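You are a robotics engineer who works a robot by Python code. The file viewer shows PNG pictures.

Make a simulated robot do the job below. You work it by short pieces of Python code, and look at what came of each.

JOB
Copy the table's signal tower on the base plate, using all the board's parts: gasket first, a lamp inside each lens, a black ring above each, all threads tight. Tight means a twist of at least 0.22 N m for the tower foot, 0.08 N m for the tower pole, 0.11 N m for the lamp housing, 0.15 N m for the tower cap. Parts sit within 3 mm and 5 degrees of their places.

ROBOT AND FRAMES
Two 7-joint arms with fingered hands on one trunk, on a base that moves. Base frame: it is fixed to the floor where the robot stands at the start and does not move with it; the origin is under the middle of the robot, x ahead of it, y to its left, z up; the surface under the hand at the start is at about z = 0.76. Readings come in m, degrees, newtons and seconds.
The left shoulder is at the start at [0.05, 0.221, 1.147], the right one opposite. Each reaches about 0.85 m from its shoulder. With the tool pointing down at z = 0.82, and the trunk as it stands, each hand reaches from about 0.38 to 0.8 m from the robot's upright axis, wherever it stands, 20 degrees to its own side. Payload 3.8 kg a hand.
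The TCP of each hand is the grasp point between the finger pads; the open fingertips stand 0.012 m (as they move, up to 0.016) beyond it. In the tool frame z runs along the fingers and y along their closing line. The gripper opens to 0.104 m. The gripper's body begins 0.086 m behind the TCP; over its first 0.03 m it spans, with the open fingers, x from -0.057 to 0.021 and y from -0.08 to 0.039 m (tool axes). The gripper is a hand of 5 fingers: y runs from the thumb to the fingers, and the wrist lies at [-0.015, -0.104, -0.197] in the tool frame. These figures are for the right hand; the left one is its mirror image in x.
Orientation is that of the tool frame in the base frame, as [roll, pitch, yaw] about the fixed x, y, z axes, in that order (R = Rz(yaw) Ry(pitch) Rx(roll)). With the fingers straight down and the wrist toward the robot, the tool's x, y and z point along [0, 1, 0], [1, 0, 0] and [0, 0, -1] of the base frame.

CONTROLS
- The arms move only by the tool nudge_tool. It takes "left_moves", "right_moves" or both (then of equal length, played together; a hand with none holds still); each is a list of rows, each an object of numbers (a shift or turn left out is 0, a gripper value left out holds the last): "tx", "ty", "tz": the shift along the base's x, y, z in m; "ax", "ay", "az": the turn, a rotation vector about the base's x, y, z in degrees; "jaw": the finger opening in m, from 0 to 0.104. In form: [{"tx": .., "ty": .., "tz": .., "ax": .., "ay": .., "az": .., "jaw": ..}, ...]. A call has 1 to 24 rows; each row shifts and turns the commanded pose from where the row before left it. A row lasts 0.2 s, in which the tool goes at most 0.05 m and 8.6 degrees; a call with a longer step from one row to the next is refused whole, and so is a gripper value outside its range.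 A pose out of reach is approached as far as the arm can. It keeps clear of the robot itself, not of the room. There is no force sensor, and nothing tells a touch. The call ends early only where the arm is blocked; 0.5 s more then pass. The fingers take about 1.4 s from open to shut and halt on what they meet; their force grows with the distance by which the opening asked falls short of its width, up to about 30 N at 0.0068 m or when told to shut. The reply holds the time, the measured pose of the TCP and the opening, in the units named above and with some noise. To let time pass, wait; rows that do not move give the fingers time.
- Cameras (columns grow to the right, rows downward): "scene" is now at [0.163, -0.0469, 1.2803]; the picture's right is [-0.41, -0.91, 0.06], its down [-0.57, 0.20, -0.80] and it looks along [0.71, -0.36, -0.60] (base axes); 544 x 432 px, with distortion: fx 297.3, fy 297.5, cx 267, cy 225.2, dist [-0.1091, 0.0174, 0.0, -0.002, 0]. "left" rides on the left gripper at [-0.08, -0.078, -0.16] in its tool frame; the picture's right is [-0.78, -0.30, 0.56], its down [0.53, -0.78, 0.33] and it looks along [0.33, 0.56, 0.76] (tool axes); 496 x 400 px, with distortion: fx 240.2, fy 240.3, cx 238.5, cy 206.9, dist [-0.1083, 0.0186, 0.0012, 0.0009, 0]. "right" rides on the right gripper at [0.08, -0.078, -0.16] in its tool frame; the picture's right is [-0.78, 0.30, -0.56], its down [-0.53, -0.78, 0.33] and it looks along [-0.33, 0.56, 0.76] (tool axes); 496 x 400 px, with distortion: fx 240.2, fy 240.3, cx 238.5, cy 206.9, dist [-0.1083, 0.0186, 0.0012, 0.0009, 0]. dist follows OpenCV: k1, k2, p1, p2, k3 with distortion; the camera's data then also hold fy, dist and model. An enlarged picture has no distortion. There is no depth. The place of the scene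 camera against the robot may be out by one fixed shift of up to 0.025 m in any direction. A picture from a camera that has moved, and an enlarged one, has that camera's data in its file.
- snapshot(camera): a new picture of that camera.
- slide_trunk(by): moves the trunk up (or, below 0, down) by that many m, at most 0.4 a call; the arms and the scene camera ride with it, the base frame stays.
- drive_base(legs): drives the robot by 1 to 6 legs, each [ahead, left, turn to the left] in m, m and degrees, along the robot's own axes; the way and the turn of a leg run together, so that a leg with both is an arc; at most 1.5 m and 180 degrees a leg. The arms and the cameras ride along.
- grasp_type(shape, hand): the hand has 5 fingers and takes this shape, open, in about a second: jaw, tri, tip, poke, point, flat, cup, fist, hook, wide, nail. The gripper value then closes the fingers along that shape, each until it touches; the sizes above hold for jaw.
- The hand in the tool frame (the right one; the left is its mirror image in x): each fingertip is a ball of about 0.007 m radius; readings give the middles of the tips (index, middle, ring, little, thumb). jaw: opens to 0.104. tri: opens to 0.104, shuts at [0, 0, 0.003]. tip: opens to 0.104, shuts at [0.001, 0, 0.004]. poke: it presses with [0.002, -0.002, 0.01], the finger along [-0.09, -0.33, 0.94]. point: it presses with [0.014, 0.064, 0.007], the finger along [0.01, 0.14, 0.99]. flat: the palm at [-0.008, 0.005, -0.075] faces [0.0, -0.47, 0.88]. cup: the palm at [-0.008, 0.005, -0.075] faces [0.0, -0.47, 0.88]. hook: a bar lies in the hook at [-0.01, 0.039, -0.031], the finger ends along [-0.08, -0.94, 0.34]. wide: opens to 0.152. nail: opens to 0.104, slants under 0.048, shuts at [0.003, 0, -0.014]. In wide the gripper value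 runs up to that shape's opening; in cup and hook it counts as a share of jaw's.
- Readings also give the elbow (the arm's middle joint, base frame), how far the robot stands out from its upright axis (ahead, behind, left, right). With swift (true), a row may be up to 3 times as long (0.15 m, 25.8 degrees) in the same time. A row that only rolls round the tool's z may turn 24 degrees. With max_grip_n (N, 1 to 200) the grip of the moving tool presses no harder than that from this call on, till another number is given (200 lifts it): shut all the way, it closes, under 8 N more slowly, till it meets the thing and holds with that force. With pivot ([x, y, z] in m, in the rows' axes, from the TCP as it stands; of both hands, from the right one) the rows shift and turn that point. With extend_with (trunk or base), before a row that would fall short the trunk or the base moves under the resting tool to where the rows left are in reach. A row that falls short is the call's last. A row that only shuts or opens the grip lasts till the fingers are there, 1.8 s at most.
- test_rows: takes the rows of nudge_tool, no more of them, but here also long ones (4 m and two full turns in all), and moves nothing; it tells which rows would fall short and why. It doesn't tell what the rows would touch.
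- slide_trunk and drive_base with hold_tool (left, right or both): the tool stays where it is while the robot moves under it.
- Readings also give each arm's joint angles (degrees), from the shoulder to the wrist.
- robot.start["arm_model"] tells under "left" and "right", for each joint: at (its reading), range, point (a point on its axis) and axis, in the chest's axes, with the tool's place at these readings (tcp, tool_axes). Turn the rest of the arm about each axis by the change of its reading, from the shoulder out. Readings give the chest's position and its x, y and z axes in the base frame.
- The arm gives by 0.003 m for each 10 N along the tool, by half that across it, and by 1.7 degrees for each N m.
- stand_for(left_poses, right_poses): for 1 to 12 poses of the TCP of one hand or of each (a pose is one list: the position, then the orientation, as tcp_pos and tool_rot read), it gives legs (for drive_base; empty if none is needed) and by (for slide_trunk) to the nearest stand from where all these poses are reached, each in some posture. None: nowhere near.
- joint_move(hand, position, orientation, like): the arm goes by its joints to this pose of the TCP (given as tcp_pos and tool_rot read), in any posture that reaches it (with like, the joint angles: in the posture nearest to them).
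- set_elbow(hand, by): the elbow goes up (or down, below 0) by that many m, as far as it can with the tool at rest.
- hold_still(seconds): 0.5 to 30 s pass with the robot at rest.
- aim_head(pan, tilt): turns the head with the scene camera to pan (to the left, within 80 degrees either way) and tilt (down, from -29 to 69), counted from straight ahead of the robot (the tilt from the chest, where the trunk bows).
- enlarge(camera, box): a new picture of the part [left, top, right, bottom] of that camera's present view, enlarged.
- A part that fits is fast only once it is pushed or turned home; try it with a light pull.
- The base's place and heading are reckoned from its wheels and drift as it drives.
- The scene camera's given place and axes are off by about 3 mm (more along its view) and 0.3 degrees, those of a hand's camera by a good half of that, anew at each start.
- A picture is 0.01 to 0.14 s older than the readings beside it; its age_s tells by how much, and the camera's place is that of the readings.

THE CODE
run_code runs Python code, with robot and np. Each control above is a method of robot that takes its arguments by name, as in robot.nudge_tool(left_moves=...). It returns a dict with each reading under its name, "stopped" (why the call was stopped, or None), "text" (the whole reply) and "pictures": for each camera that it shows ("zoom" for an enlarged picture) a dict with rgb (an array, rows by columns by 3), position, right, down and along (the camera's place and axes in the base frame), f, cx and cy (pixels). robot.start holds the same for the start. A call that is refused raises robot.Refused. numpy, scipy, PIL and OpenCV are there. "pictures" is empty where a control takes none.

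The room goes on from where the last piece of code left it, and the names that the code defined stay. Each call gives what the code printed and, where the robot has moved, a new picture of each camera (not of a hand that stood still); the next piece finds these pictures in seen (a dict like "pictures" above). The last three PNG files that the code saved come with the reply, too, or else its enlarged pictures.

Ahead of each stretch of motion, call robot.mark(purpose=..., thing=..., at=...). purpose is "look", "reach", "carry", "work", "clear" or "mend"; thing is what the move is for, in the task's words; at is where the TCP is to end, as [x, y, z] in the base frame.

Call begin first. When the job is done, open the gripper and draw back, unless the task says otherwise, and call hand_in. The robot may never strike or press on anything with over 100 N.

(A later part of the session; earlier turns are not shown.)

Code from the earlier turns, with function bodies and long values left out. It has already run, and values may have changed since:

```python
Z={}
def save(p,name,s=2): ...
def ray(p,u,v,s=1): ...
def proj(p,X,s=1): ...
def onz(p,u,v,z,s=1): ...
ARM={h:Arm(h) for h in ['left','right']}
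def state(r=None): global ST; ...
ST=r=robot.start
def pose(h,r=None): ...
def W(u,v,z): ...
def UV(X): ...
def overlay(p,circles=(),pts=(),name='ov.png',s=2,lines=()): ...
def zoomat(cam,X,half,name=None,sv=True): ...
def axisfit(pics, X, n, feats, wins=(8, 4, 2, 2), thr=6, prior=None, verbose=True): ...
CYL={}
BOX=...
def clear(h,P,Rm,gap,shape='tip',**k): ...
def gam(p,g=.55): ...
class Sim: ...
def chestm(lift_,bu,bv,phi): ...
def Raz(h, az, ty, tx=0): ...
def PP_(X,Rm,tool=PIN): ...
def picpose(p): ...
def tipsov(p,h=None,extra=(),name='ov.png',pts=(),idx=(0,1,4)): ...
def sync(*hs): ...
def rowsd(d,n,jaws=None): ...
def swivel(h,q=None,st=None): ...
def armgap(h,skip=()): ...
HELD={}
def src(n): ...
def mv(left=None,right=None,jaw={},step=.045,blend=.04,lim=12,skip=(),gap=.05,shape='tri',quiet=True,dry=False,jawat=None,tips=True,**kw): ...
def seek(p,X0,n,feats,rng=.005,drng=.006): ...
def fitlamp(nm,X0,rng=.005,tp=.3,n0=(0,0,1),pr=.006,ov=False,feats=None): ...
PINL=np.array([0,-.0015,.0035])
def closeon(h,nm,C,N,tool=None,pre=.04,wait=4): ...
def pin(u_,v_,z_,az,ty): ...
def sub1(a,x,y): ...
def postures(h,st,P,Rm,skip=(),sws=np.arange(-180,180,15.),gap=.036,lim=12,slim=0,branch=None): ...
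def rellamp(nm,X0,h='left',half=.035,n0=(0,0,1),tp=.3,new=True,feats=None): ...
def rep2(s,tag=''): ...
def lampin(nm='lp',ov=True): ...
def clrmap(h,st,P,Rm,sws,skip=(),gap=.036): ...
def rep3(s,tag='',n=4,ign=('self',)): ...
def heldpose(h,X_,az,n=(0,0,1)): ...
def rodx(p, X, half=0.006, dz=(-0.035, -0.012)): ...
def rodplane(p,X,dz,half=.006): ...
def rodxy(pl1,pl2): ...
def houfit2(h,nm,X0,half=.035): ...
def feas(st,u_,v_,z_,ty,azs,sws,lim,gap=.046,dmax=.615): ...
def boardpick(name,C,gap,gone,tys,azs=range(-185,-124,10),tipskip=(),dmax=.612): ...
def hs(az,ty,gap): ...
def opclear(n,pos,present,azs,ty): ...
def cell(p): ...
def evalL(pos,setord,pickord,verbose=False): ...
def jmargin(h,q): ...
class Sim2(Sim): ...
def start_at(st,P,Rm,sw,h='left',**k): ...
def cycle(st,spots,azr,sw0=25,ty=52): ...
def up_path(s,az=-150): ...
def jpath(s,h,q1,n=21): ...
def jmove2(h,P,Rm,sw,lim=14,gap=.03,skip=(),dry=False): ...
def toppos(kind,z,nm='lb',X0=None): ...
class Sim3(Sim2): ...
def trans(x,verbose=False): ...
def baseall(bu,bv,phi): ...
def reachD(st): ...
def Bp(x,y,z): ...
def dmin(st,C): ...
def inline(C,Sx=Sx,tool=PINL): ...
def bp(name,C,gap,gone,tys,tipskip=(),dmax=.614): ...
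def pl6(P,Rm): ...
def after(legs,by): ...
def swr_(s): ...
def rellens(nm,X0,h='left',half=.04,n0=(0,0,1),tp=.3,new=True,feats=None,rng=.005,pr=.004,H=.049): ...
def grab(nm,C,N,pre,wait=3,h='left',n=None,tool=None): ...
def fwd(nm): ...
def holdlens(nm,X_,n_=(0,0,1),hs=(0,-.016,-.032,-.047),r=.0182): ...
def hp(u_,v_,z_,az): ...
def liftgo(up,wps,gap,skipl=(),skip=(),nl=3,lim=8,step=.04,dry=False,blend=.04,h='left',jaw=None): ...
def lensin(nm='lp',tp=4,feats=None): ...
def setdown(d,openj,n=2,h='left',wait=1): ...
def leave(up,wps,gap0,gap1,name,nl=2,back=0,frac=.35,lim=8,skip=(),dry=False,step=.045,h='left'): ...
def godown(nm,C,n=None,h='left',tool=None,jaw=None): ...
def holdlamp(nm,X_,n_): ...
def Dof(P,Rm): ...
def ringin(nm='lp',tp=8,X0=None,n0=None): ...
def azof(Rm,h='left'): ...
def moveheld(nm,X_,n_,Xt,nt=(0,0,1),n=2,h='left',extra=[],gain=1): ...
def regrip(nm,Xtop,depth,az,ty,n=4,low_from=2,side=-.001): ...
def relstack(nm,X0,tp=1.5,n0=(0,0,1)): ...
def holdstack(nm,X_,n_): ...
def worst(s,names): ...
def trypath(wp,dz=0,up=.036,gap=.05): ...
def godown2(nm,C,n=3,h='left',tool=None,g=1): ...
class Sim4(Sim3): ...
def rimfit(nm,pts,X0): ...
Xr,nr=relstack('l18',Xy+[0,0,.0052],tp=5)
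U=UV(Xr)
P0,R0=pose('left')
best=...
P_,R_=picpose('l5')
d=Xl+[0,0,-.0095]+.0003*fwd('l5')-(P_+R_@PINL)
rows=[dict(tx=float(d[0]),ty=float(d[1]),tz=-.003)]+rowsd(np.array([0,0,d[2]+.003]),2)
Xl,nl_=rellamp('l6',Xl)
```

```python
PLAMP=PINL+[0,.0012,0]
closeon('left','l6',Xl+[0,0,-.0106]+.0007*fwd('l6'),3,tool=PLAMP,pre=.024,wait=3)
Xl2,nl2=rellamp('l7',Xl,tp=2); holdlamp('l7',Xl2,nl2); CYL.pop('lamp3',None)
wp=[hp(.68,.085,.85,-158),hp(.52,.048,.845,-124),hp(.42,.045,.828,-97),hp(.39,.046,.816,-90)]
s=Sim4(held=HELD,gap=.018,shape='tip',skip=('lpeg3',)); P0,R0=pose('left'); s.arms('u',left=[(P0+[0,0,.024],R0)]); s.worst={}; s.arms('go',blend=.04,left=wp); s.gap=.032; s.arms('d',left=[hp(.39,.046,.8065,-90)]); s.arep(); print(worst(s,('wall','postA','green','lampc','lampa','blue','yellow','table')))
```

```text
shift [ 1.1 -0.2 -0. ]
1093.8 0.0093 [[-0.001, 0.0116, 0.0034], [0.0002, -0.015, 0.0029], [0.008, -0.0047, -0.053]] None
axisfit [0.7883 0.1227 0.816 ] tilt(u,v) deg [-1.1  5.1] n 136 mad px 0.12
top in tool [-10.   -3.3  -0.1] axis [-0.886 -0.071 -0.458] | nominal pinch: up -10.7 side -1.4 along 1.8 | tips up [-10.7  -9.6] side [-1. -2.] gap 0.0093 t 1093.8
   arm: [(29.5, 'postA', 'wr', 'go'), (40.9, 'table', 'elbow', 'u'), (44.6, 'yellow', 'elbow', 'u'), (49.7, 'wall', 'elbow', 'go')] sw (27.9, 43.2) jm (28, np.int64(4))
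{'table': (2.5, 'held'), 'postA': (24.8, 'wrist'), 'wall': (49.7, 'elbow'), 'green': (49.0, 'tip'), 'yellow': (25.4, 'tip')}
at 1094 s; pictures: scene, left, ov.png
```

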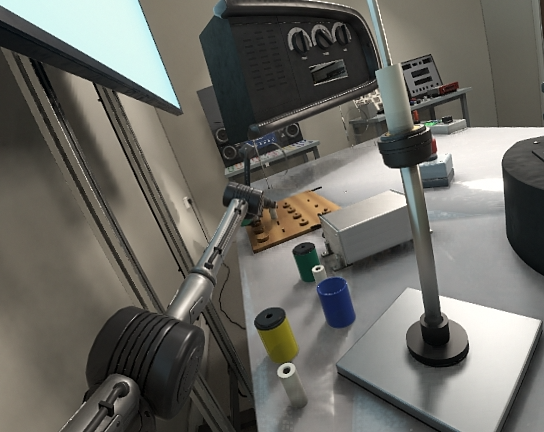

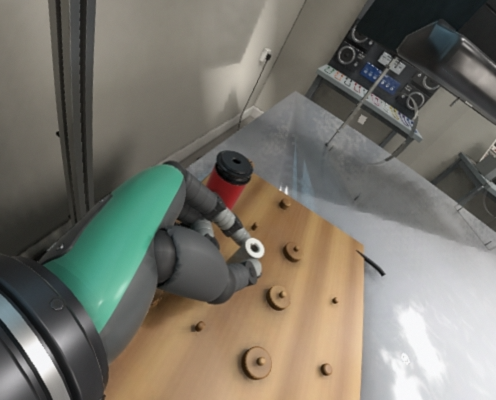

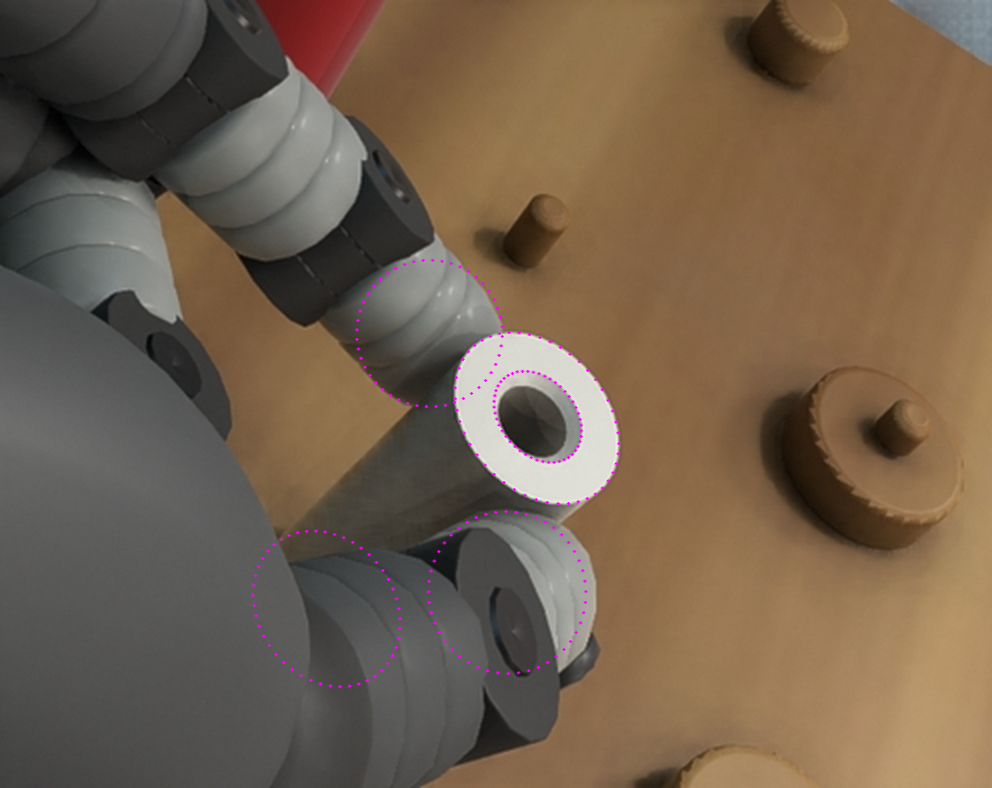

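```python
robot.mark(purpose='carry',thing='lamp',at=W(.39,.046,.795).round(3).tolist())
state(robot.nudge_tool(left_moves=rowsd(np.array([0,0,.012]),2)))
X_,n_=lampin(); print(ST['left_fingertips'][0],ST['left_fingertips'][4])
```

```text
axisfit [0.7874 0.1223 0.83  ] tilt(u,v) deg [-1.   3.5] n 131 mad px 0.14
top in tool [-10.   -3.2  -0.5] axis [-0.878 -0.05  -0.476] | nominal pinch: up -10.8 side -1.3 along 1.7 | tips up [-10.5 -10. ] side [-0.9 -1.9] gap 0.0111 t 1095.3
[-0.001, 0.0116, 0.0034] [0.0002, -0.015, 0.0029]
at 1095 s; pictures: scene, left, ov.png
```

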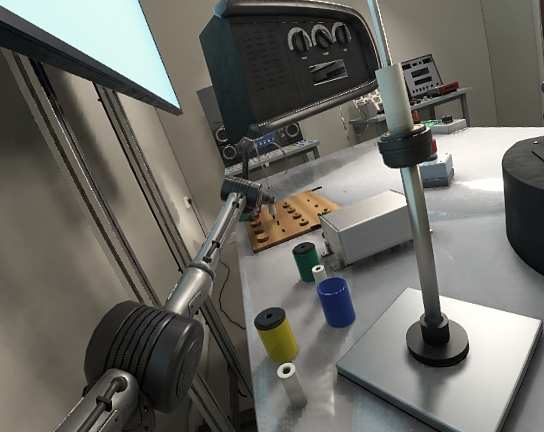

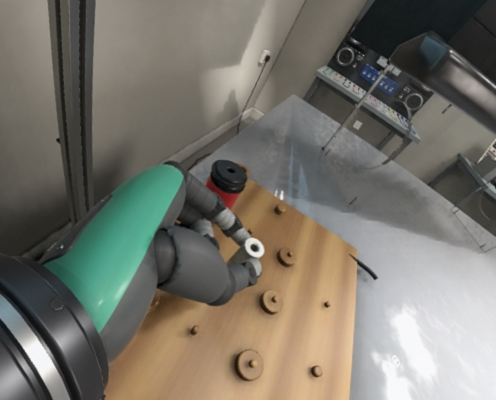

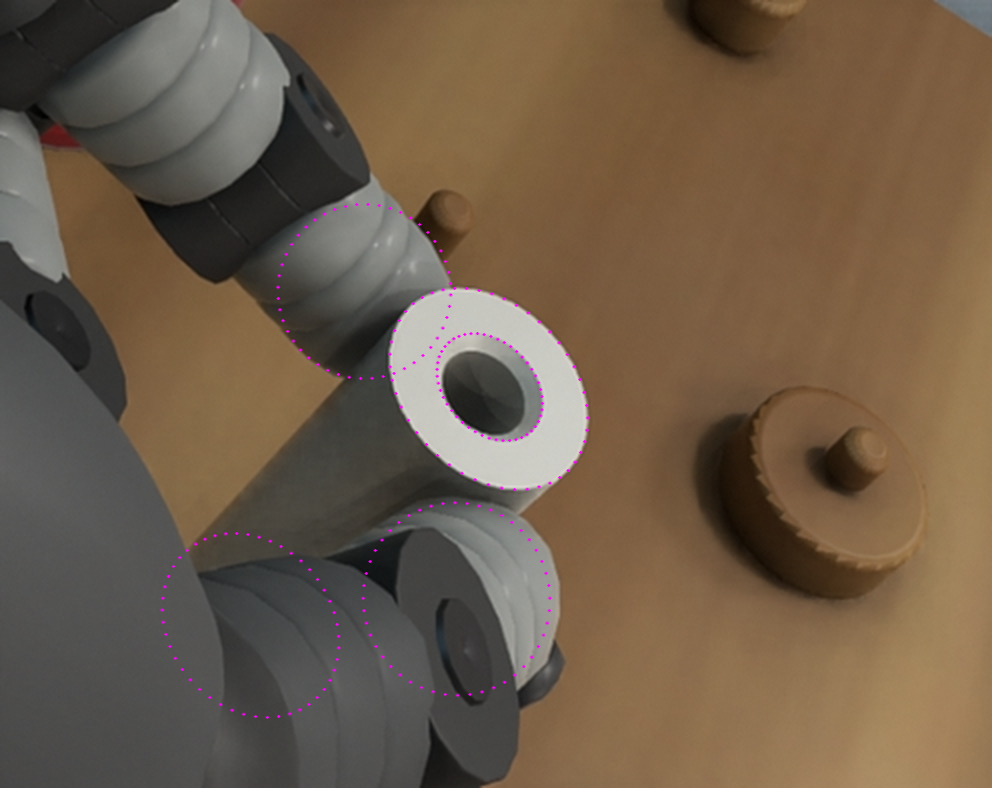

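```python
holdlamp('lp',X_,n_)
wp=[hp(.68,.085,.85,-158),hp(.52,.055,.845,-127),hp(.42,.048,.828,-102),hp(.392,.047,.816,-95)]
liftgo(.012,wp,.016,skipl=('lpeg3','board'),nl=1)
X_,n_=lampin(); zoomat('left',W(.4016,.1262,.8063),.035,'l17',sv=False); Xc,_=fitlamp('l17',W(.4016,.1262,.8063))
```

```text
rows 15 lift [(14.7, 'boss2', 'little'), (16.3, 'boss3', 'little')] go [(12.0, 'table', 'held'), (18.5, 'lpeg2', 'held'), (18.6, 'lpeg3', 'held')] err 0.0001 q [ 28.  44.  38. 120.  86. -76.  50.] jm 24.0 sw 35.2 
   [0.3962 0.0461 0.8069] q [25.8, 46.1, 38.1, 119.9, 86.8, -73.2, 50.1] gap 0.0116 (38.2, 0.252) [(38.8, 'wall', 'elbow'), (54.8, 'postA', 'wr')] 1098.8
axisfit [0.3919 0.05   0.8156] tilt(u,v) deg [2.  1.1] n 138 mad px 0.15
top in tool [-10.4  -2.6   0. ] axis [-0.879 -0.013 -0.477] | nominal pinch: up -10.8 side -1.9 along 1.1 | tips up [-10.   -9.6] side [-1.5 -1.2] gap 0.0116 t 1098.8
axisfit [0.401  0.1264 0.8056] tilt(u,v) deg [-0.  0.] n 143 mad px 0.09
at 1099 s; pictures: scene, left, ov.png
```

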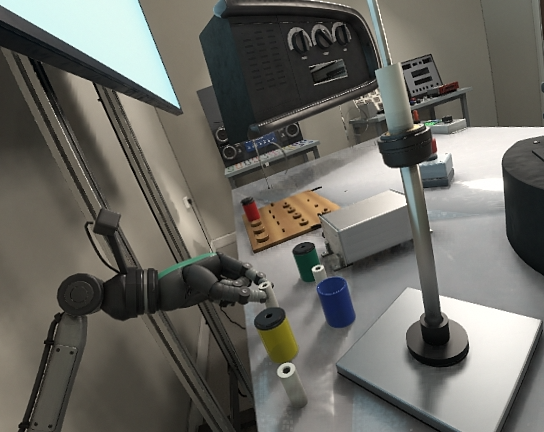

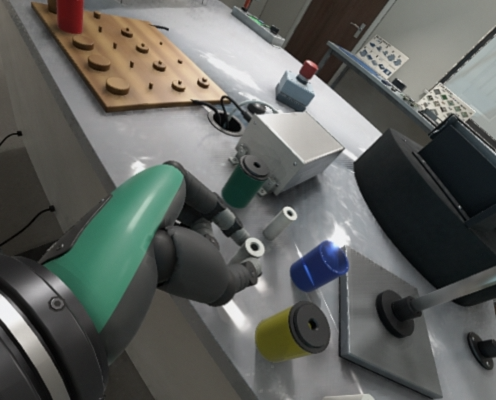

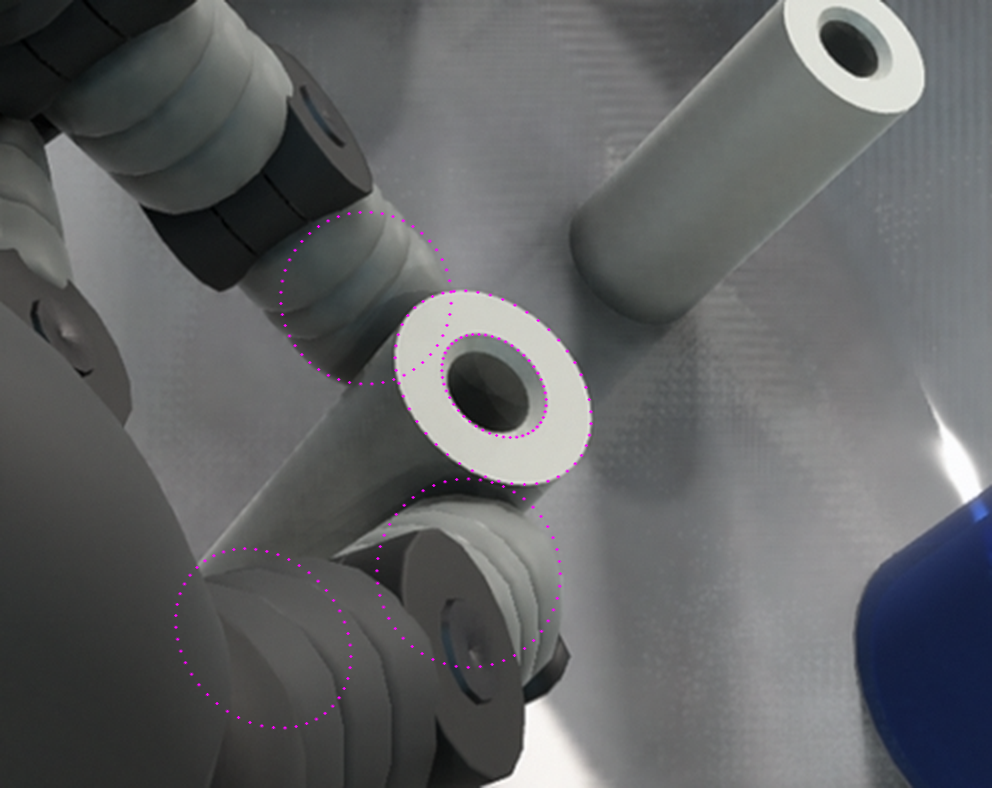

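```python
Xt=np.r_[X_[:2],Xc[2]-.0005]
moveheld('lp',X_,n_,Xt,extra=[dict(),dict(jaw=.032)]); HELD.pop('left',None)
Xs,ns=rellamp('l8',Xt,tp=2)
```

```text
1101.0 gap 0.0324 None
axisfit [0.3908 0.0495 0.8067] tilt(u,v) deg [0.1 0.2] n 140 mad px 0.12
top in tool [-10.4  -2.9   0.4] axis [-0.882 -0.016 -0.47 ] | nominal pinch: up -10.6 side -2.1 along 1.4 | tips up [-11.4 -10.2] side [-1.9 -2.9] gap 0.0324 t 1101.0
at 1101 s; pictures: scene, left, ov.png
```

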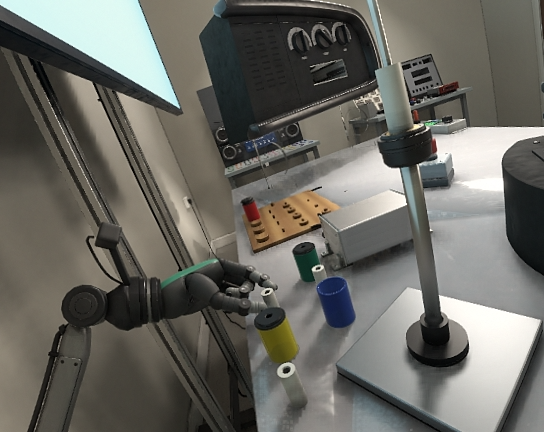

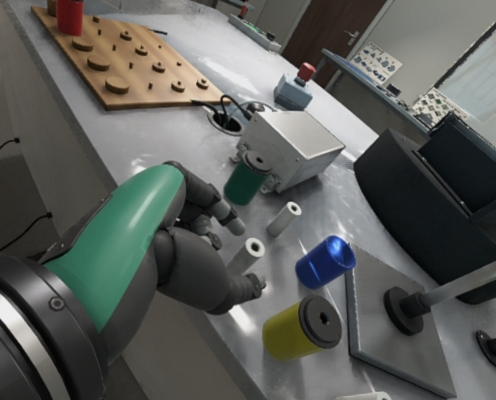

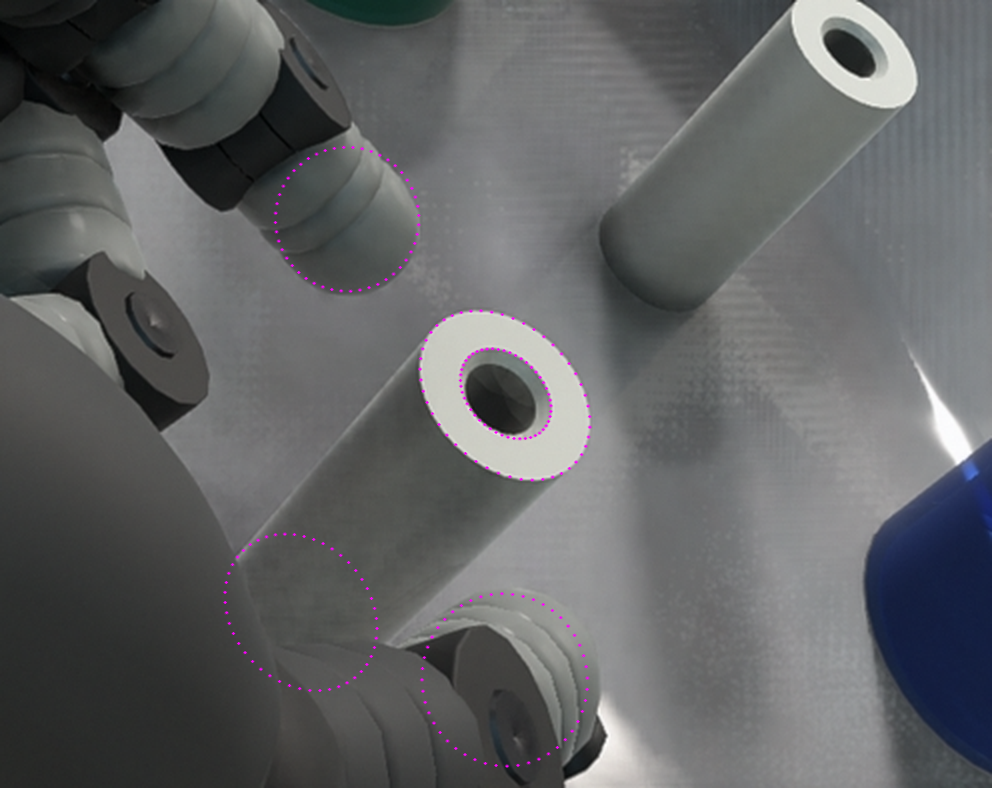

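```python
U=UV(Xs); CYL['lampb']=(U[0],U[1],.0087,.76,.807); sync('left')
st=Sim().st; res=[]
for oy in (0,.005):
  for ty in range(24,39,2):
    for az in range(-155,-119,4):
        P,Rm=PP_(W(.6156,.323,.7692),Raz('left',az,ty),PINL+[0,oy,0]); D=Dof(P,Rm)
        if D>.617: continue
        c=clear('left',P,Rm,.046+2*oy,'tip',skip=('cap','capd','capt'),tipskip=('table',),top=2); L=postures('left',st,P,Rm,branch=-1,sws=np.array([35.]))
        res.append((c[0][0],oy,ty,az,D,c[0][1:],c[1],L[0][2] if L else None))
for oy in (0,.005):
    for r_ in sorted([r_ for r_ in res if r_[1]==oy],reverse=True)[:6]: print(r_)
p=gam(zoomat('scene',W(.55,.28,.80),.14,'s3',sv=False),.8); 
def boxlines(b):
    (u0,u1),(v0,v1),(z0,z1)=b; C=[(u0,v0),(u1,v0),(u1,v1),(u0,v1)]; L=[]
    for i in range(4): a_,b_=C[i],C[(i+1)%4]; L+=[(W(*a_,z1),W(*b_,z1)),(W(*a_,z0),W(*a_,z1))]
    return L
overlay('l0',lines=boxlines(BOX['box']),circles=[(W(.6156,.3205,.775),.018)],name='a.png')
```

```text
(5.9, 0, 32, -131, 0.617, ('board', 'little'), (9.7, 'box', 'wrist'), (5.4, 'yellow', 'elbow'))
(5.9, 0, 32, -135, 0.615, ('board', 'little'), (7.8, 'box', 'wrist'), (2.2, 'yellow', 'elbow'))
(5.9, 0, 32, -139, 0.614, ('board', 'little'), (6.7, 'box', 'wrist'), (0.2, 'yellow', 'elbow'))
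(5.3, 0, 32, -143, 0.614, ('turn', 'cam'), (5.9, 'board', 'little'), (-3.3, 'lampa', 'elbow'))
(3.8, 0, 34, -127, 0.616, ('board', 'little'), (8.7, 'box', 'wrist'), (4.7, 'yellow', 'elbow'))
(3.8, 0, 34, -131, 0.613, ('board', 'little'), (6.1, 'box', 'wrist'), (1.5, 'yellow', 'elbow'))
(8.0, 0.005, 30, -131, 0.617, ('board', 'little'), (11.5, 'box', 'wrist'), (6.7, 'yellow', 'elbow'))
(7.8, 0.005, 30, -135, 0.616, ('turn', 'cam'), (8.0, 'board', 'little'), (3.6, 'yellow', 'elbow'))
(5.9, 0.005, 32, -127, 0.616, ('board', 'little'), (10.2, 'box', 'wrist'), (5.2, 'yellow', 'elbow'))
(5.9, 0.005, 32, -131, 0.613, ('board', 'little'), (8.1, 'box', 'wrist'), (1.9, 'yellow', 'elbow'))
(5.9, 0.005, 32, -135, 0.611, ('board', 'little'), (6.8, 'box', 'wrist'), (-0.5, 'yellow', 'elbow'))
(5.5, 0.005, 32, -139, 0.61, ('turn', 'cam'), (5.9, 'board', 'little'), (-2.2, 'yellow', 'elbow'))
at 1101 s; pictures: a.png
```

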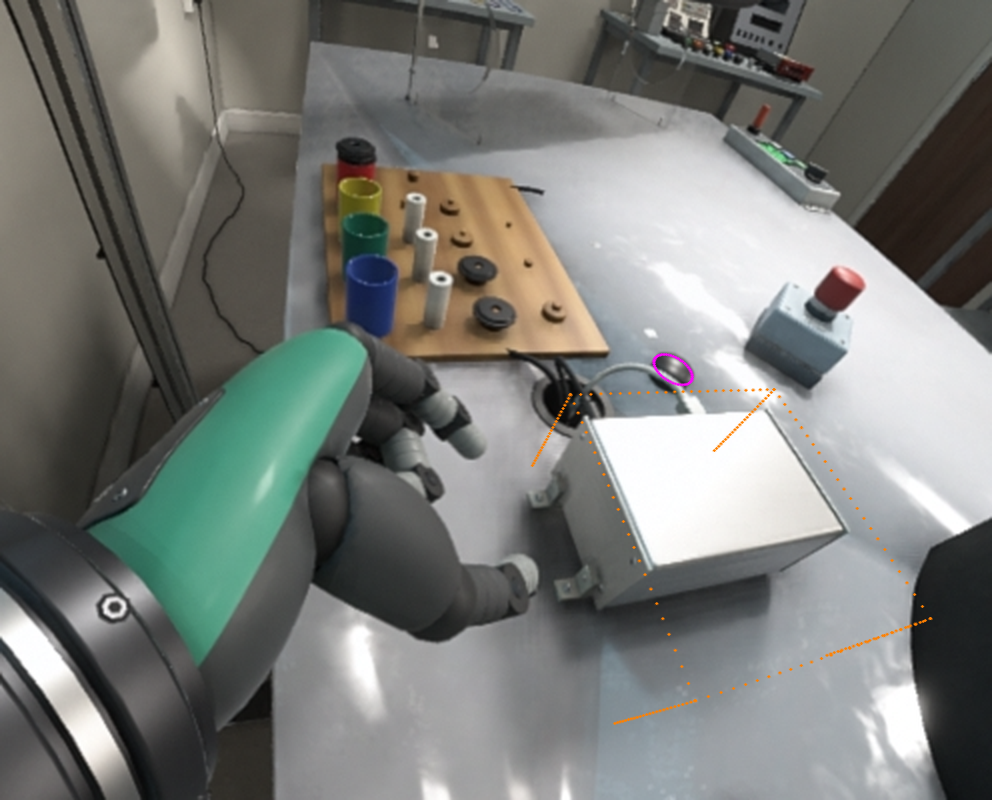

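```python
p=gam(zoomat('left',W(.54,.25,.80),.11,'bx1',sv=False),.9); save(p,'a.png')
p=gam(zoomat('scene',W(.54,.25,.80),.11,'bx2',sv=False),.9); save(p,'b.png')
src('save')
```

```text
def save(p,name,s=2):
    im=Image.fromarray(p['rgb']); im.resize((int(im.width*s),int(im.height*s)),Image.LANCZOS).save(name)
at 1101 s; pictures: a.png, b.png
```

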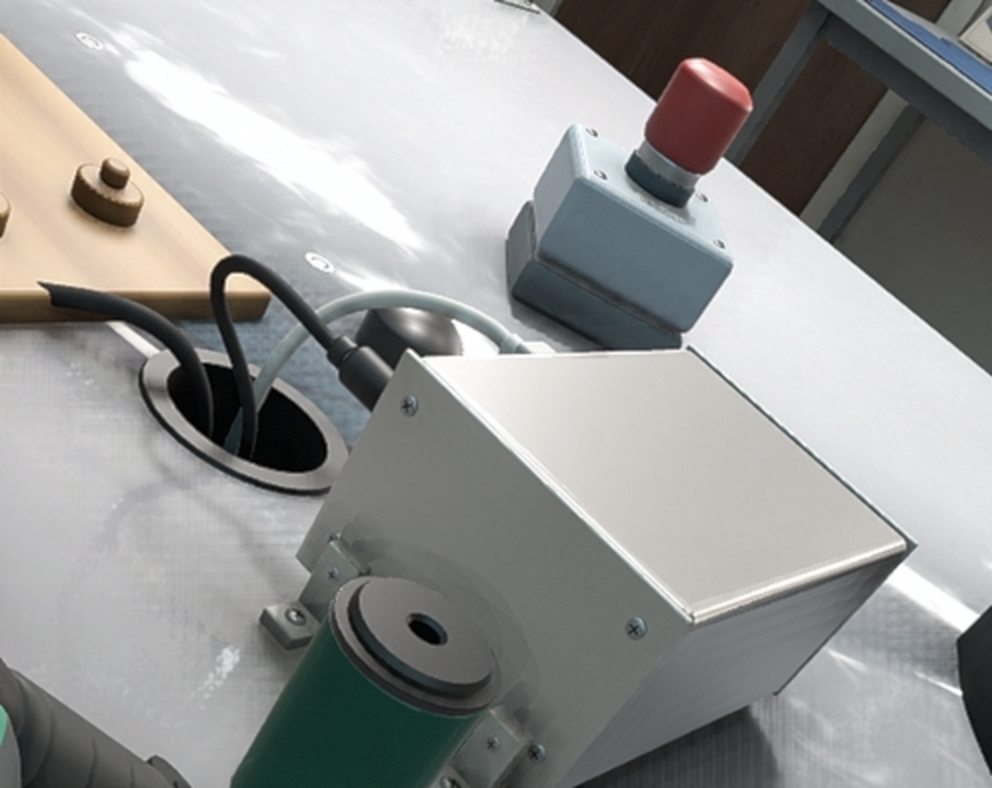

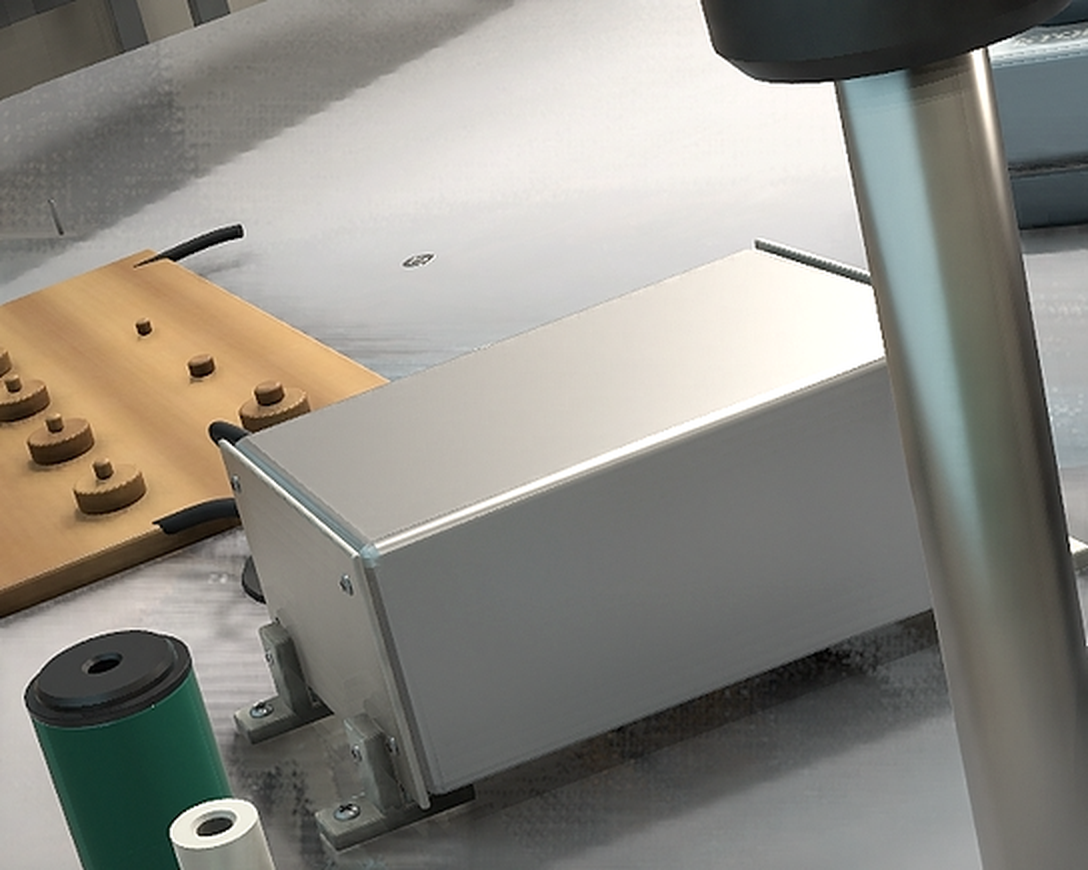

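```python
def tri2(obs):
    A=np.zeros((3,3)); b=np.zeros(3); rs=[]
    for p,c,r_ in obs:
        o,d=ray(Z[p],c,r_,2); M=np.eye(3)-np.outer(d,d); A+=M; b+=M@o; rs.append((o,M))
    X=np.linalg.solve(A,b); return UV(X).round(4),[round(float(np.linalg.norm(M@(X-o)))*1000,1) for o,M in rs]
print('far-left',tri2([('bx1',408,349),('bx2',220,441),('l0',586,419)]))
print('near-left',tri2([('bx1',693,623),('bx2',357,556),('l0',650,568)]))
print('far-right',tri2([('bx1',690,346),('bx2',757,240),('l0',768,410)]))
print('near-right',tri2([('bx1',916,543),('l0',847,531)]))
print('black arch',tri2([('bx1',228,262),('bx2',215,428)]))
print('white arch',tri2([('bx1',385,297),('l0',625,368)]), 'white plug',tri2([('bx1',510,340),('l0',683,395)]))
```

```text
far-left (array([0.5239, 0.1728, 0.8335]), [1.2, 0.9, 1.9])
near-left (array([0.4356, 0.1737, 0.833 ]), [0.5, 1.2, 1.5])
far-right (array([0.5237, 0.311 , 0.8334]), [1.2, 0.6, 1.7])
near-right (array([0.4358, 0.314 , 0.832 ]), [0.5, 0.5])
black arch (array([0.5928, 0.1863, 0.8116]), [0.8, 0.8])
white arch (array([0.5818, 0.2391, 0.8105]), [1.3, 1.3]) white plug (array([0.5573, 0.2746, 0.8114]), [0.9, 0.9])
at 1101 s; pictures: none, as the robot has not moved
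```

```python
BOX['box']=((.433,.527),(.170,.316),(.76,.8345))
for i,(u_,v_,r_) in enumerate([(.535,.278,.008),(.548,.277,.007),(.558,.274,.004),(.568,.266,.003),(.576,.254,.003),(.582,.239,.003),(.583,.222,.003),(.538,.205,.008),(.553,.203,.006),(.57,.198,.003),(.584,.192,.003),(.593,.186,.003)]):
    CYL['cable%d'%i]=(u_,v_,r_,.76,.812+r_)
res=[]
for oy in (0,.005):
  for ty in range(22,39,2):
    for az in range(-171,-110,4):
        P,Rm=PP_(W(.6156,.323,.7692),Raz('left',az,ty),PINL+[0,oy,0]); D=Dof(P,Rm)
        if D>.618: continue
        c=clear('left',P,Rm,.046+2*oy,'tip',skip=('cap','capd','capt'),tipskip=('table',),top=3); L=postures('left',st,P,Rm,branch=-1,sws=np.array([70.]))
        res.append((c[0][0],oy,ty,az,D,c[0][1:],c[1],c[2],L[0][2] if L else None))
for oy in (0,.005):
    for r_ in sorted([r_ for r_ in res if r_[1]==oy],reverse=True)[:6]: print(r_)
```

```text
(7.3, 0, 30, -139, 0.618, ('turn', 'cam'), (8.0, 'board', 'little'), (9.6, 'cable2', 'thumb'), (24.3, 'yellow', 'elbow'))
(5.9, 0, 32, -131, 0.617, ('board', 'little'), (7.3, 'cable2', 'thumb'), (8.6, 'cable3', 'thumb'), (25.8, 'yellow', 'elbow'))
(5.9, 0, 32, -135, 0.615, ('board', 'little'), (7.3, 'cable2', 'thumb'), (9.3, 'cable1', 'thumb'), (24.6, 'yellow', 'elbow'))
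(5.9, 0, 32, -139, 0.614, ('board', 'little'), (5.9, 'cable5', 'palm'), (7.9, 'cable2', 'thumb'), (23.0, 'yellow', 'elbow'))
(4.0, 0, 30, -143, 0.618, ('turn', 'cam'), (6.9, 'cable5', 'palm'), (7.7, 'board', 'ring'), (23.3, 'yellow', 'elbow'))
(3.8, 0, 34, -127, 0.616, ('board', 'little'), (5.8, 'cable3', 'thumb'), (6.3, 'cable2', 'thumb'), (27.4, 'yellow', 'elbow'))
(5.4, 0.005, 30, -135, 0.616, ('cable2', 'thumb'), (5.7, 'cable1', 'thumb'), (7.8, 'turn', 'cam'), (25.1, 'yellow', 'elbow'))
(4.3, 0.005, 30, -131, 0.617, ('cable2', 'thumb'), (5.4, 'cable1', 'thumb'), (8.0, 'board', 'little'), (26.6, 'yellow', 'elbow'))
(3.8, 0.005, 32, -135, 0.611, ('cable2', 'thumb'), (4.1, 'cable1', 'thumb'), (5.9, 'board', 'little'), (25.5, 'yellow', 'elbow'))
(3.4, 0.005, 32, -139, 0.61, ('cable5', 'palm'), (4.6, 'cable1', 'thumb'), (5.5, 'cable2', 'thumb'), (23.5, 'yellow', 'elbow'))
(3.0, 0.005, 30, -139, 0.615, ('turn', 'cam'), (6.2, 'cable1', 'thumb'), (7.1, 'cable2', 'thumb'), (23.6, 'yellow', 'elbow'))
(2.9, 0.005, 32, -131, 0.613, ('cable2', 'thumb'), (4.4, 'cable1', 'thumb'), (5.9, 'board', 'little'), (27.0, 'yellow', 'elbow'))
at 1101 s; pictures: none, as the robot has not moved
```

```python
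P0,R0=pose('left'); AZC,TYC=-134,32
def capsim(w,dz=0,verbose=True):
    s=Sim4(gap=.032,shape='tip',skip=()); s.arms('u',left=[(P0+[0,0,.03],R0)]); s.aw={}; s.worst={}; s.gap=.046
    s.arms('go1',blend=.04,left=w); a=swr_(s); Pc,Rc=chestm(*s.st); z0=(Pc+Rc@ARM['left'].fk(s.q['left'],True)[2][3])[2]
    if dz: s.elbow('e','left',dz)
    b=swr_(s); s.skip=('cap','capd','capt'); s.arms('go2',blend=.02,left=[pin(.607,.312,.815,AZC,TYC),pin(.6146,.322,.79,AZC,TYC),pin(.6156,.323,.7692,AZC,TYC)]); print('sw',a,b,swr_(s),'elbow z %.3f'%z0); s.arep(5); rep3(s,n=5); return s
for w in ([pin(.46,.07,.87,-110,52),pin(.56,.17,.885,-128,38),pin(.595,.28,.86,AZC,TYC)],
          [pin(.44,.10,.88,-105,45),pin(.53,.19,.89,-122,35),pin(.595,.28,.86,AZC,TYC)],
          [pin(.45,.05,.86,-112,58),pin(.58,.14,.88,-135,45),pin(.595,.28,.86,AZC,TYC)]):
    capsim(w)
```

```text
sw 47.1 47.1 47.3 elbow z 0.875
   arm: [(9.3, 'yellow', 'elbow', 'go2'), (16.9, 'lampa', 'elbow', 'go2'), (22.1, 'wall', 'elbow', 'go1'), (39.3, 'table', 'elbow', 'go2'), (49.0, 'box', 'wr', 'go2')] sw (37.2, 65.8) jm (23, np.int64(4))
 err 0.0002 [(1.6, 'table', 'l', 'tip'), (5.9, 'board', 'l', 'little'), (7.1, 'cable2', 'l', 'thumb'), (9.3, 'yellow', 'l', 'elbow'), (12.3, 'cable1', 'l', 'thumb')] self {'l': 158.7, 'r': 14.5} sw 47.3 15.6
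sw 48.3 48.3 48.5 elbow z 0.877
   arm: [(10.0, 'yellow', 'elbow', 'go2'), (18.0, 'lampa', 'elbow', 'go2'), (24.4, 'wall', 'elbow', 'go1'), (40.2, 'table', 'elbow', 'go2'), (49.0, 'box', 'wr', 'go2')] sw (37.2, 64.0) jm (23, np.int64(4))
 err 0.0002 [(1.6, 'table', 'l', 'tip'), (5.9, 'board', 'l', 'little'), (7.1, 'cable2', 'l', 'thumb'), (9.4, 'cable1', 'l', 'thumb'), (14.7, 'yellow', 'l', 'elbow')] self {'l': 158.9, 'r': 14.5} sw 48.5 15.6
sw 46.1 46.1 46.3 elbow z 0.874
   arm: [(8.7, 'yellow', 'elbow', 'go2'), (15.9, 'lampa', 'elbow', 'go2'), (23.5, 'wall', 'elbow', 'go1'), (38.6, 'table', 'elbow', 'go2'), (49.0, 'box', 'wr', 'go2')] sw (37.2, 67.2) jm (23, np.int64(4))
 err 0.0002 [(1.6, 'table', 'l', 'tip'), (5.9, 'board', 'l', 'little'), (7.1, 'cable2', 'l', 'thumb'), (8.7, 'yellow', 'l', 'elbow'), (12.3, 'cable1', 'l', 'thumb')] self {'l': 158.5, 'r': 14.5} sw 46.3 15.6
at 1101 s; pictures: none, as the robot has not moved
```

```python
w=[pin(.44,.10,.88,-105,45),pin(.53,.19,.89,-122,35),pin(.595,.28,.86,AZC,TYC)]
capsim(w,.025)
robot.mark(purpose='reach',thing='tower cap',at=W(.6156,.323,.769).round(3).tolist())
leave(.03,w,.032,.046,('lampb',),back=.003,lim=8)
p=gam(zoomat('left',W(.6156,.323,.772),.045,'c1',sv=False),.7); overlay(p,circles=[(W(.6156,.323,.775),.01825),(W(.6156,.323,.7607),.01825)])
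```

```text
sw 48.3 64.1 64.7 elbow z 0.877
   arm: [(21.0, 'yellow', 'elbow', 'go2'), (24.4, 'wall', 'elbow', 'go1'), (32.5, 'lampa', 'elbow', 'go2'), (49.0, 'box', 'wr', 'go2'), (53.7, 'table', 'elbow', 'go2')] sw (37.2, 64.7) jm (23, np.int64(4))
 err 0.0002 [(1.6, 'table', 'l', 'tip'), (5.9, 'board', 'l', 'little'), (7.1, 'cable2', 'l', 'thumb'), (9.4, 'cable1', 'l', 'thumb'), (16.2, 'turn', 'l', 'cam')] self {'l': 161.2, 'r': 14.5} sw 64.7 15.6
rows 12 lift [(18.6, 'table', 'little'), (26.1, 'yellow', 'tip')] go [(22.2, 'lampb', 'tip'), (23.8, 'wall', 'elbow'), (31.8, 'yellow', 'tip')] err 0.0002 q [117.  28. -45.  49.  40. -75.  65.] jm 40.0 sw 48.3 
   [0.596  0.2773 0.8567] q [114.5, 27.8, -41.5, 50.2, 36.4, -74.6, 65.0] gap 0.0453 (45.8, 0.104) [(35.9, 'yellow', 'elbow'), (54.0, 'table', 'elbow')] 1104.5
at 1105 s; pictures: scene, left, ov.png
```

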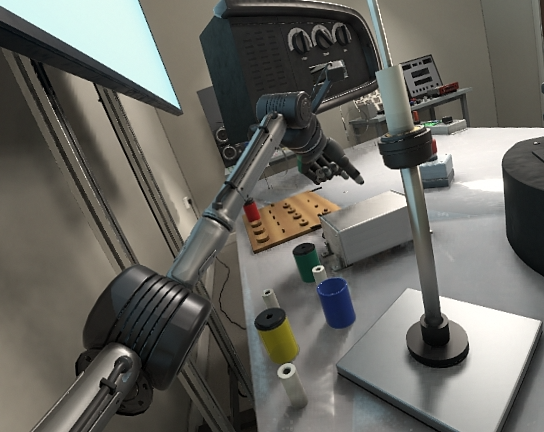

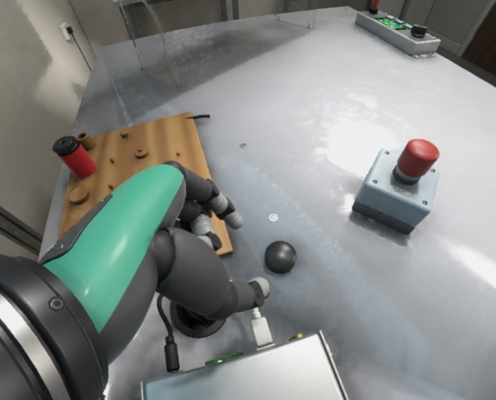

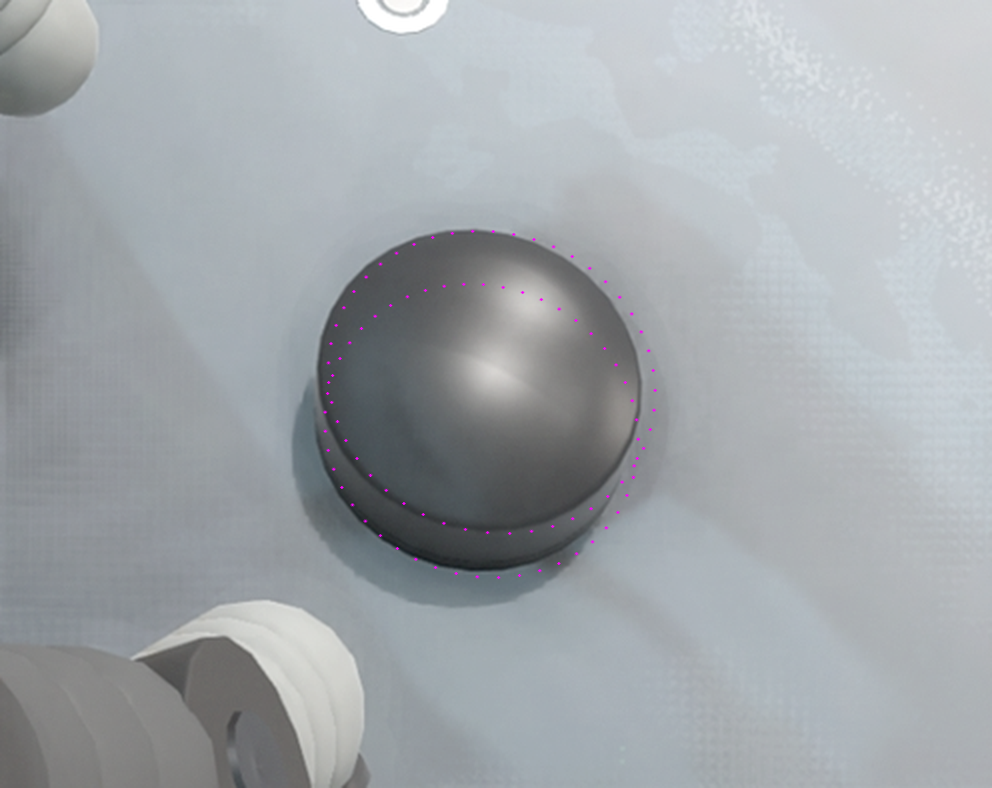

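```python
FCAP=[(0,.01825,(-180,180))]
def relcap(nm,X0,n0=(0,0,1),tp=.5,new=True,feats=None,pr=.003,g=.7):
    if new: zoomat('left',X0,.04,nm,sv=False)
    p=gam(nm,g); feats=feats or FCAP; X_=seek(p,np.array(X0),n0,feats,.005,.003); X_,n_=axisfit([p],X_,n0,feats,wins=(2.5,2,2),thr=3,prior=([pr]*3,tp))
    P_,R_=picpose(nm); Tn=R_.T@(X_-P_); Nn=R_.T@n_; T=np.array(ST['left_fingertips'])[[0,4]]; ex=np.cross([0,1,0],Nn); ex/=np.linalg.norm(ex)
    print('rim in tool',(Tn*1000).round(1),'axis',Nn.round(3),'| nominal pinch: up %.1f side %.1f along %.1f'%((PINL-Tn)@Nn*1000,(PINL-Tn)@ex*1000,(PINL-Tn)[1]*1000),'| tips up',((T-Tn)@Nn*1000).round(1),'side',((T-Tn)@ex*1000).round(1),'gap',ST['left_finger_gap'],'t',ST['time'])
    tipsov(p,extra=[(X_,.01825,n_),(X_-n_*.0135,.01825,n_)],idx=(0,4)); return X_,n_
Xk,nk=relcap('c1',W(.6156,.323,.7745),new=False); U=UV(Xk)
state(robot.set_elbow(hand='left',by=.027)); print(swivel('left'),armgap('left')); sync('left')
mv(left=[pin(U[0]-.008,U[1]-.011,.815,AZC,TYC),pin(U[0]-.001,U[1]-.001,.792,AZC,TYC)],gap=.046,shape='tip',lim=5,step=.03,blend=.02)
Xk,nk=relcap('c2',Xk)
```

```text
axisfit [0.6168 0.3221 0.7732] tilt(u,v) deg [-0.4 -0.3] n 77 mad px 0.09
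rim in tool [ 4.5 17.  95.2] axis [-0.522 -0.001 -0.853] | nominal pinch: up 80.5 side -44.0 along -18.5 | tips up [80.3 81.4] side [-43.6 -44.7] gap 0.0453 t 1104.5
(63.3, 0.105) [(65.0, 'yellow', 'elbow'), (87.2, 'table', 'elbow')]
rows 4 clear [(12.2, 'cap', 'l', 'tip'), (13.1, 'capd', 'l', 'tip'), (16.6, 'capt', 'l', 'tip')] err 0.0001 
   left [0.616  0.3194 0.7977] q [120.7, 20.6, -60.3, 28.9, 49.9, -58.6, 64.4] swivel (61.2, 0.048) [(26.2, 'yellow', 'elbow'), (36.7, 'lampa', 'elbow')]
axisfit [0.6184 0.3227 0.7719] tilt(u,v) deg [ 1.6 -0.3] n 68 mad px 0.24
rim in tool [ 9.1  0.7 23.4] axis [-0.527  0.025 -0.849] | nominal pinch: up 21.6 side -2.8 along -2.2 | tips up [22.2 21.8] side [-2.3 -3.5] gap 0.0453 t 1107.0
at 1107 s; pictures: scene, left, ov.png
```

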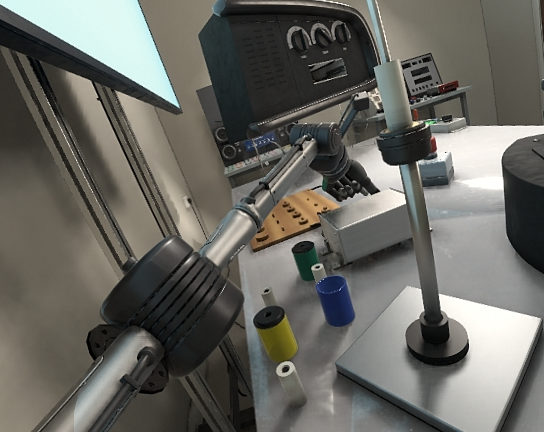

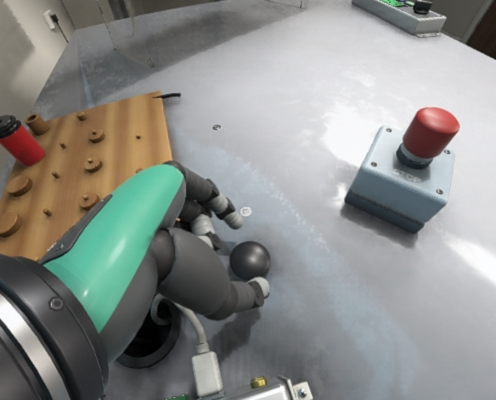

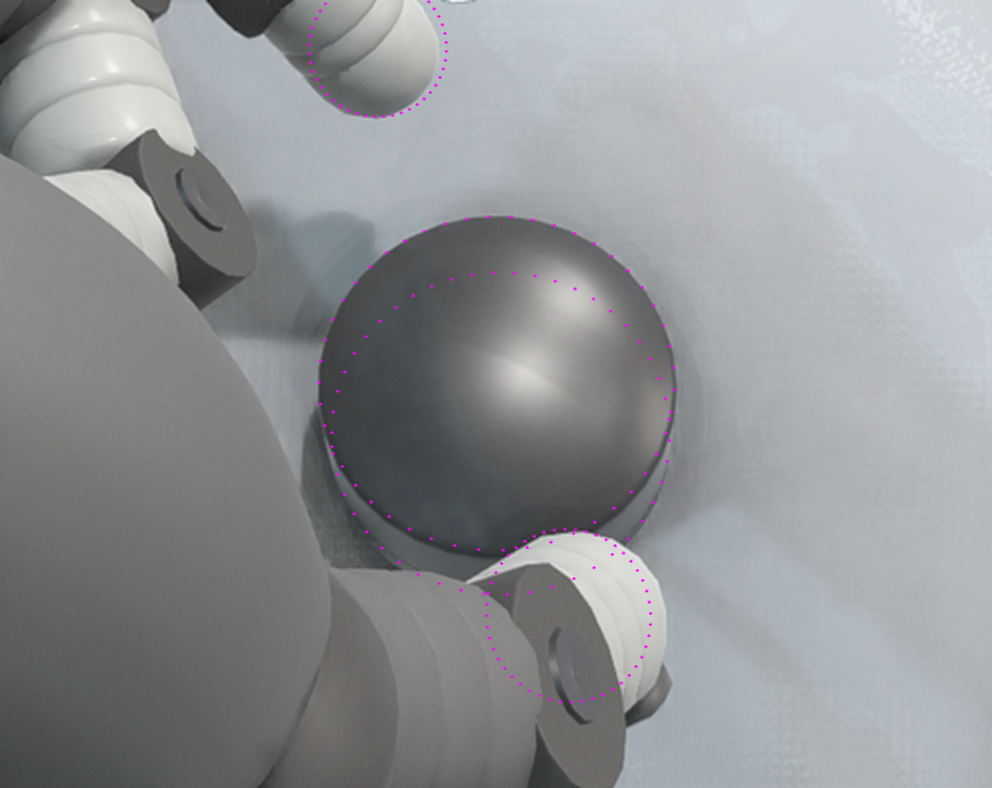

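```python
p=Z['c2']; Xk1=onz(p,*proj(p,Xk)[0],.774); print(UV(Xk1))
P_,R_=picpose('c2'); C=np.r_[Xk1[:2],.7697]; print(Dof(*PP_(C,R_,PINL+[0,.001,0])))
godown2('c2',C,n=2,tool=PINL+[0,.001,0],g=.9)
Xk,nk=relcap('c3',Xk1); print(swivel('left'),UV(ST['left_tcp_pos']))
```

```text
[0.6175 0.3225 0.774 ]
0.616
shift [ -1.   -2.5 -23.9]
1107.9 None [(17.9, 'yellow', 'elbow'), (28.2, 'lampa', 'elbow')]
axisfit [0.6161 0.3227 0.775 ] tilt(u,v) deg [-1.   0.1] n 77 mad px 0.13
rim in tool [-1.8 -1.6  0.5] axis [-0.531 -0.021 -0.847] | nominal pinch: up -3.5 side 0.1 along 0.1 | tips up [-4.3 -2. ] side [ 0.5 -0.6] gap 0.0453 t 1107.9
(61.4, 0.049) [0.6167 0.3217 0.7728]
at 1108 s; pictures: scene, left, ov.png
```

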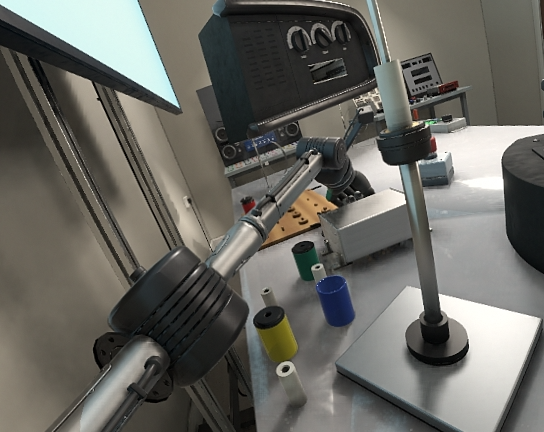

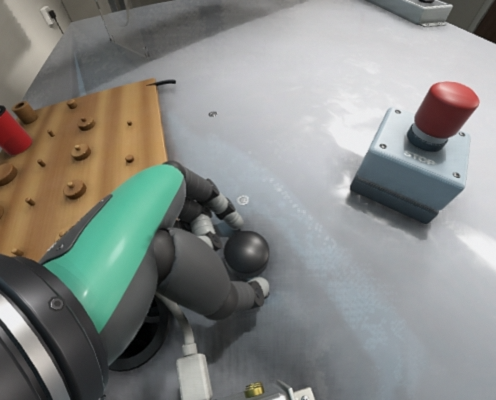

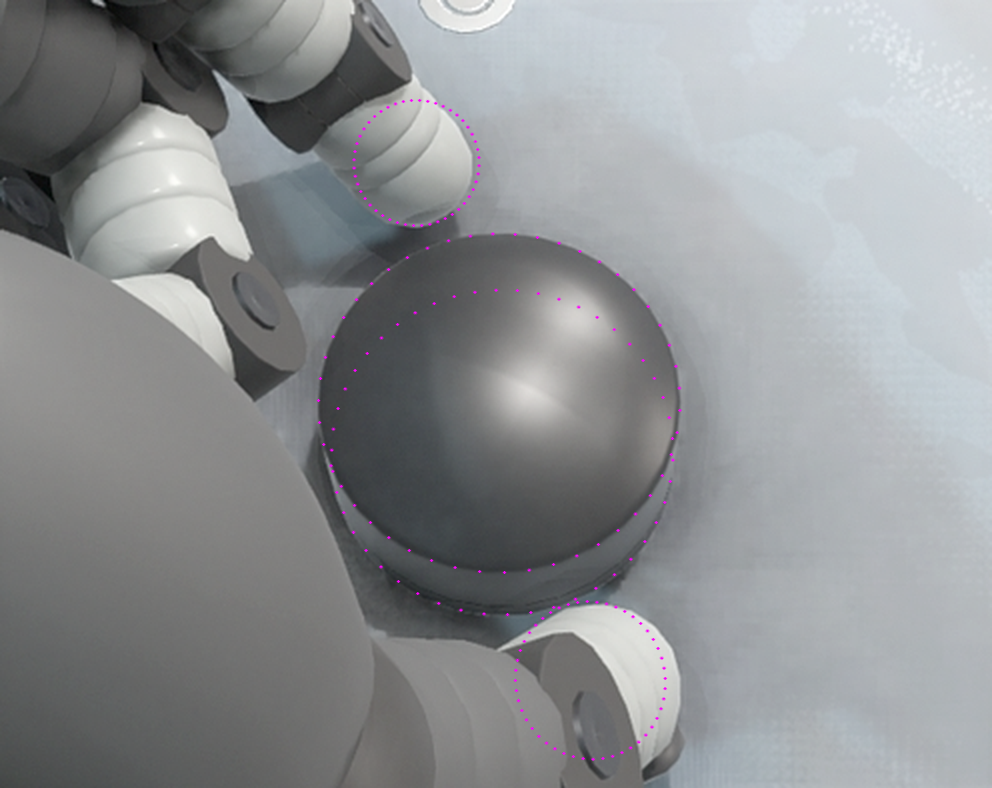

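```python
closeon('left','c3',Xk+[0,0,-.0055]+.0003*fwd('c3'),3,pre=.042,wait=3)
Xk2,nk2=relcap('c4',Xk,tp=1)
```

```text
shift [-0.2 -0.2 -2. ]
1109.6 0.0345 [[0.0, 0.023, 0.0034], [-0.0009, -0.0241, 0.0031], [0.0083, -0.0048, -0.0541]] None
axisfit [0.6175 0.3225 0.7747] tilt(u,v) deg [-0.7  0.1] n 74 mad px 0.15
rim in tool [-2.4 -0.8 -0.9] axis [-0.533 -0.014 -0.846] | nominal pinch: up -5.0 side 0.4 along -0.7 | tips up [-5.3 -3.9] side [0.3 0.9] gap 0.0345 t 1109.6
at 1110 s; pictures: scene, left, ov.png
```

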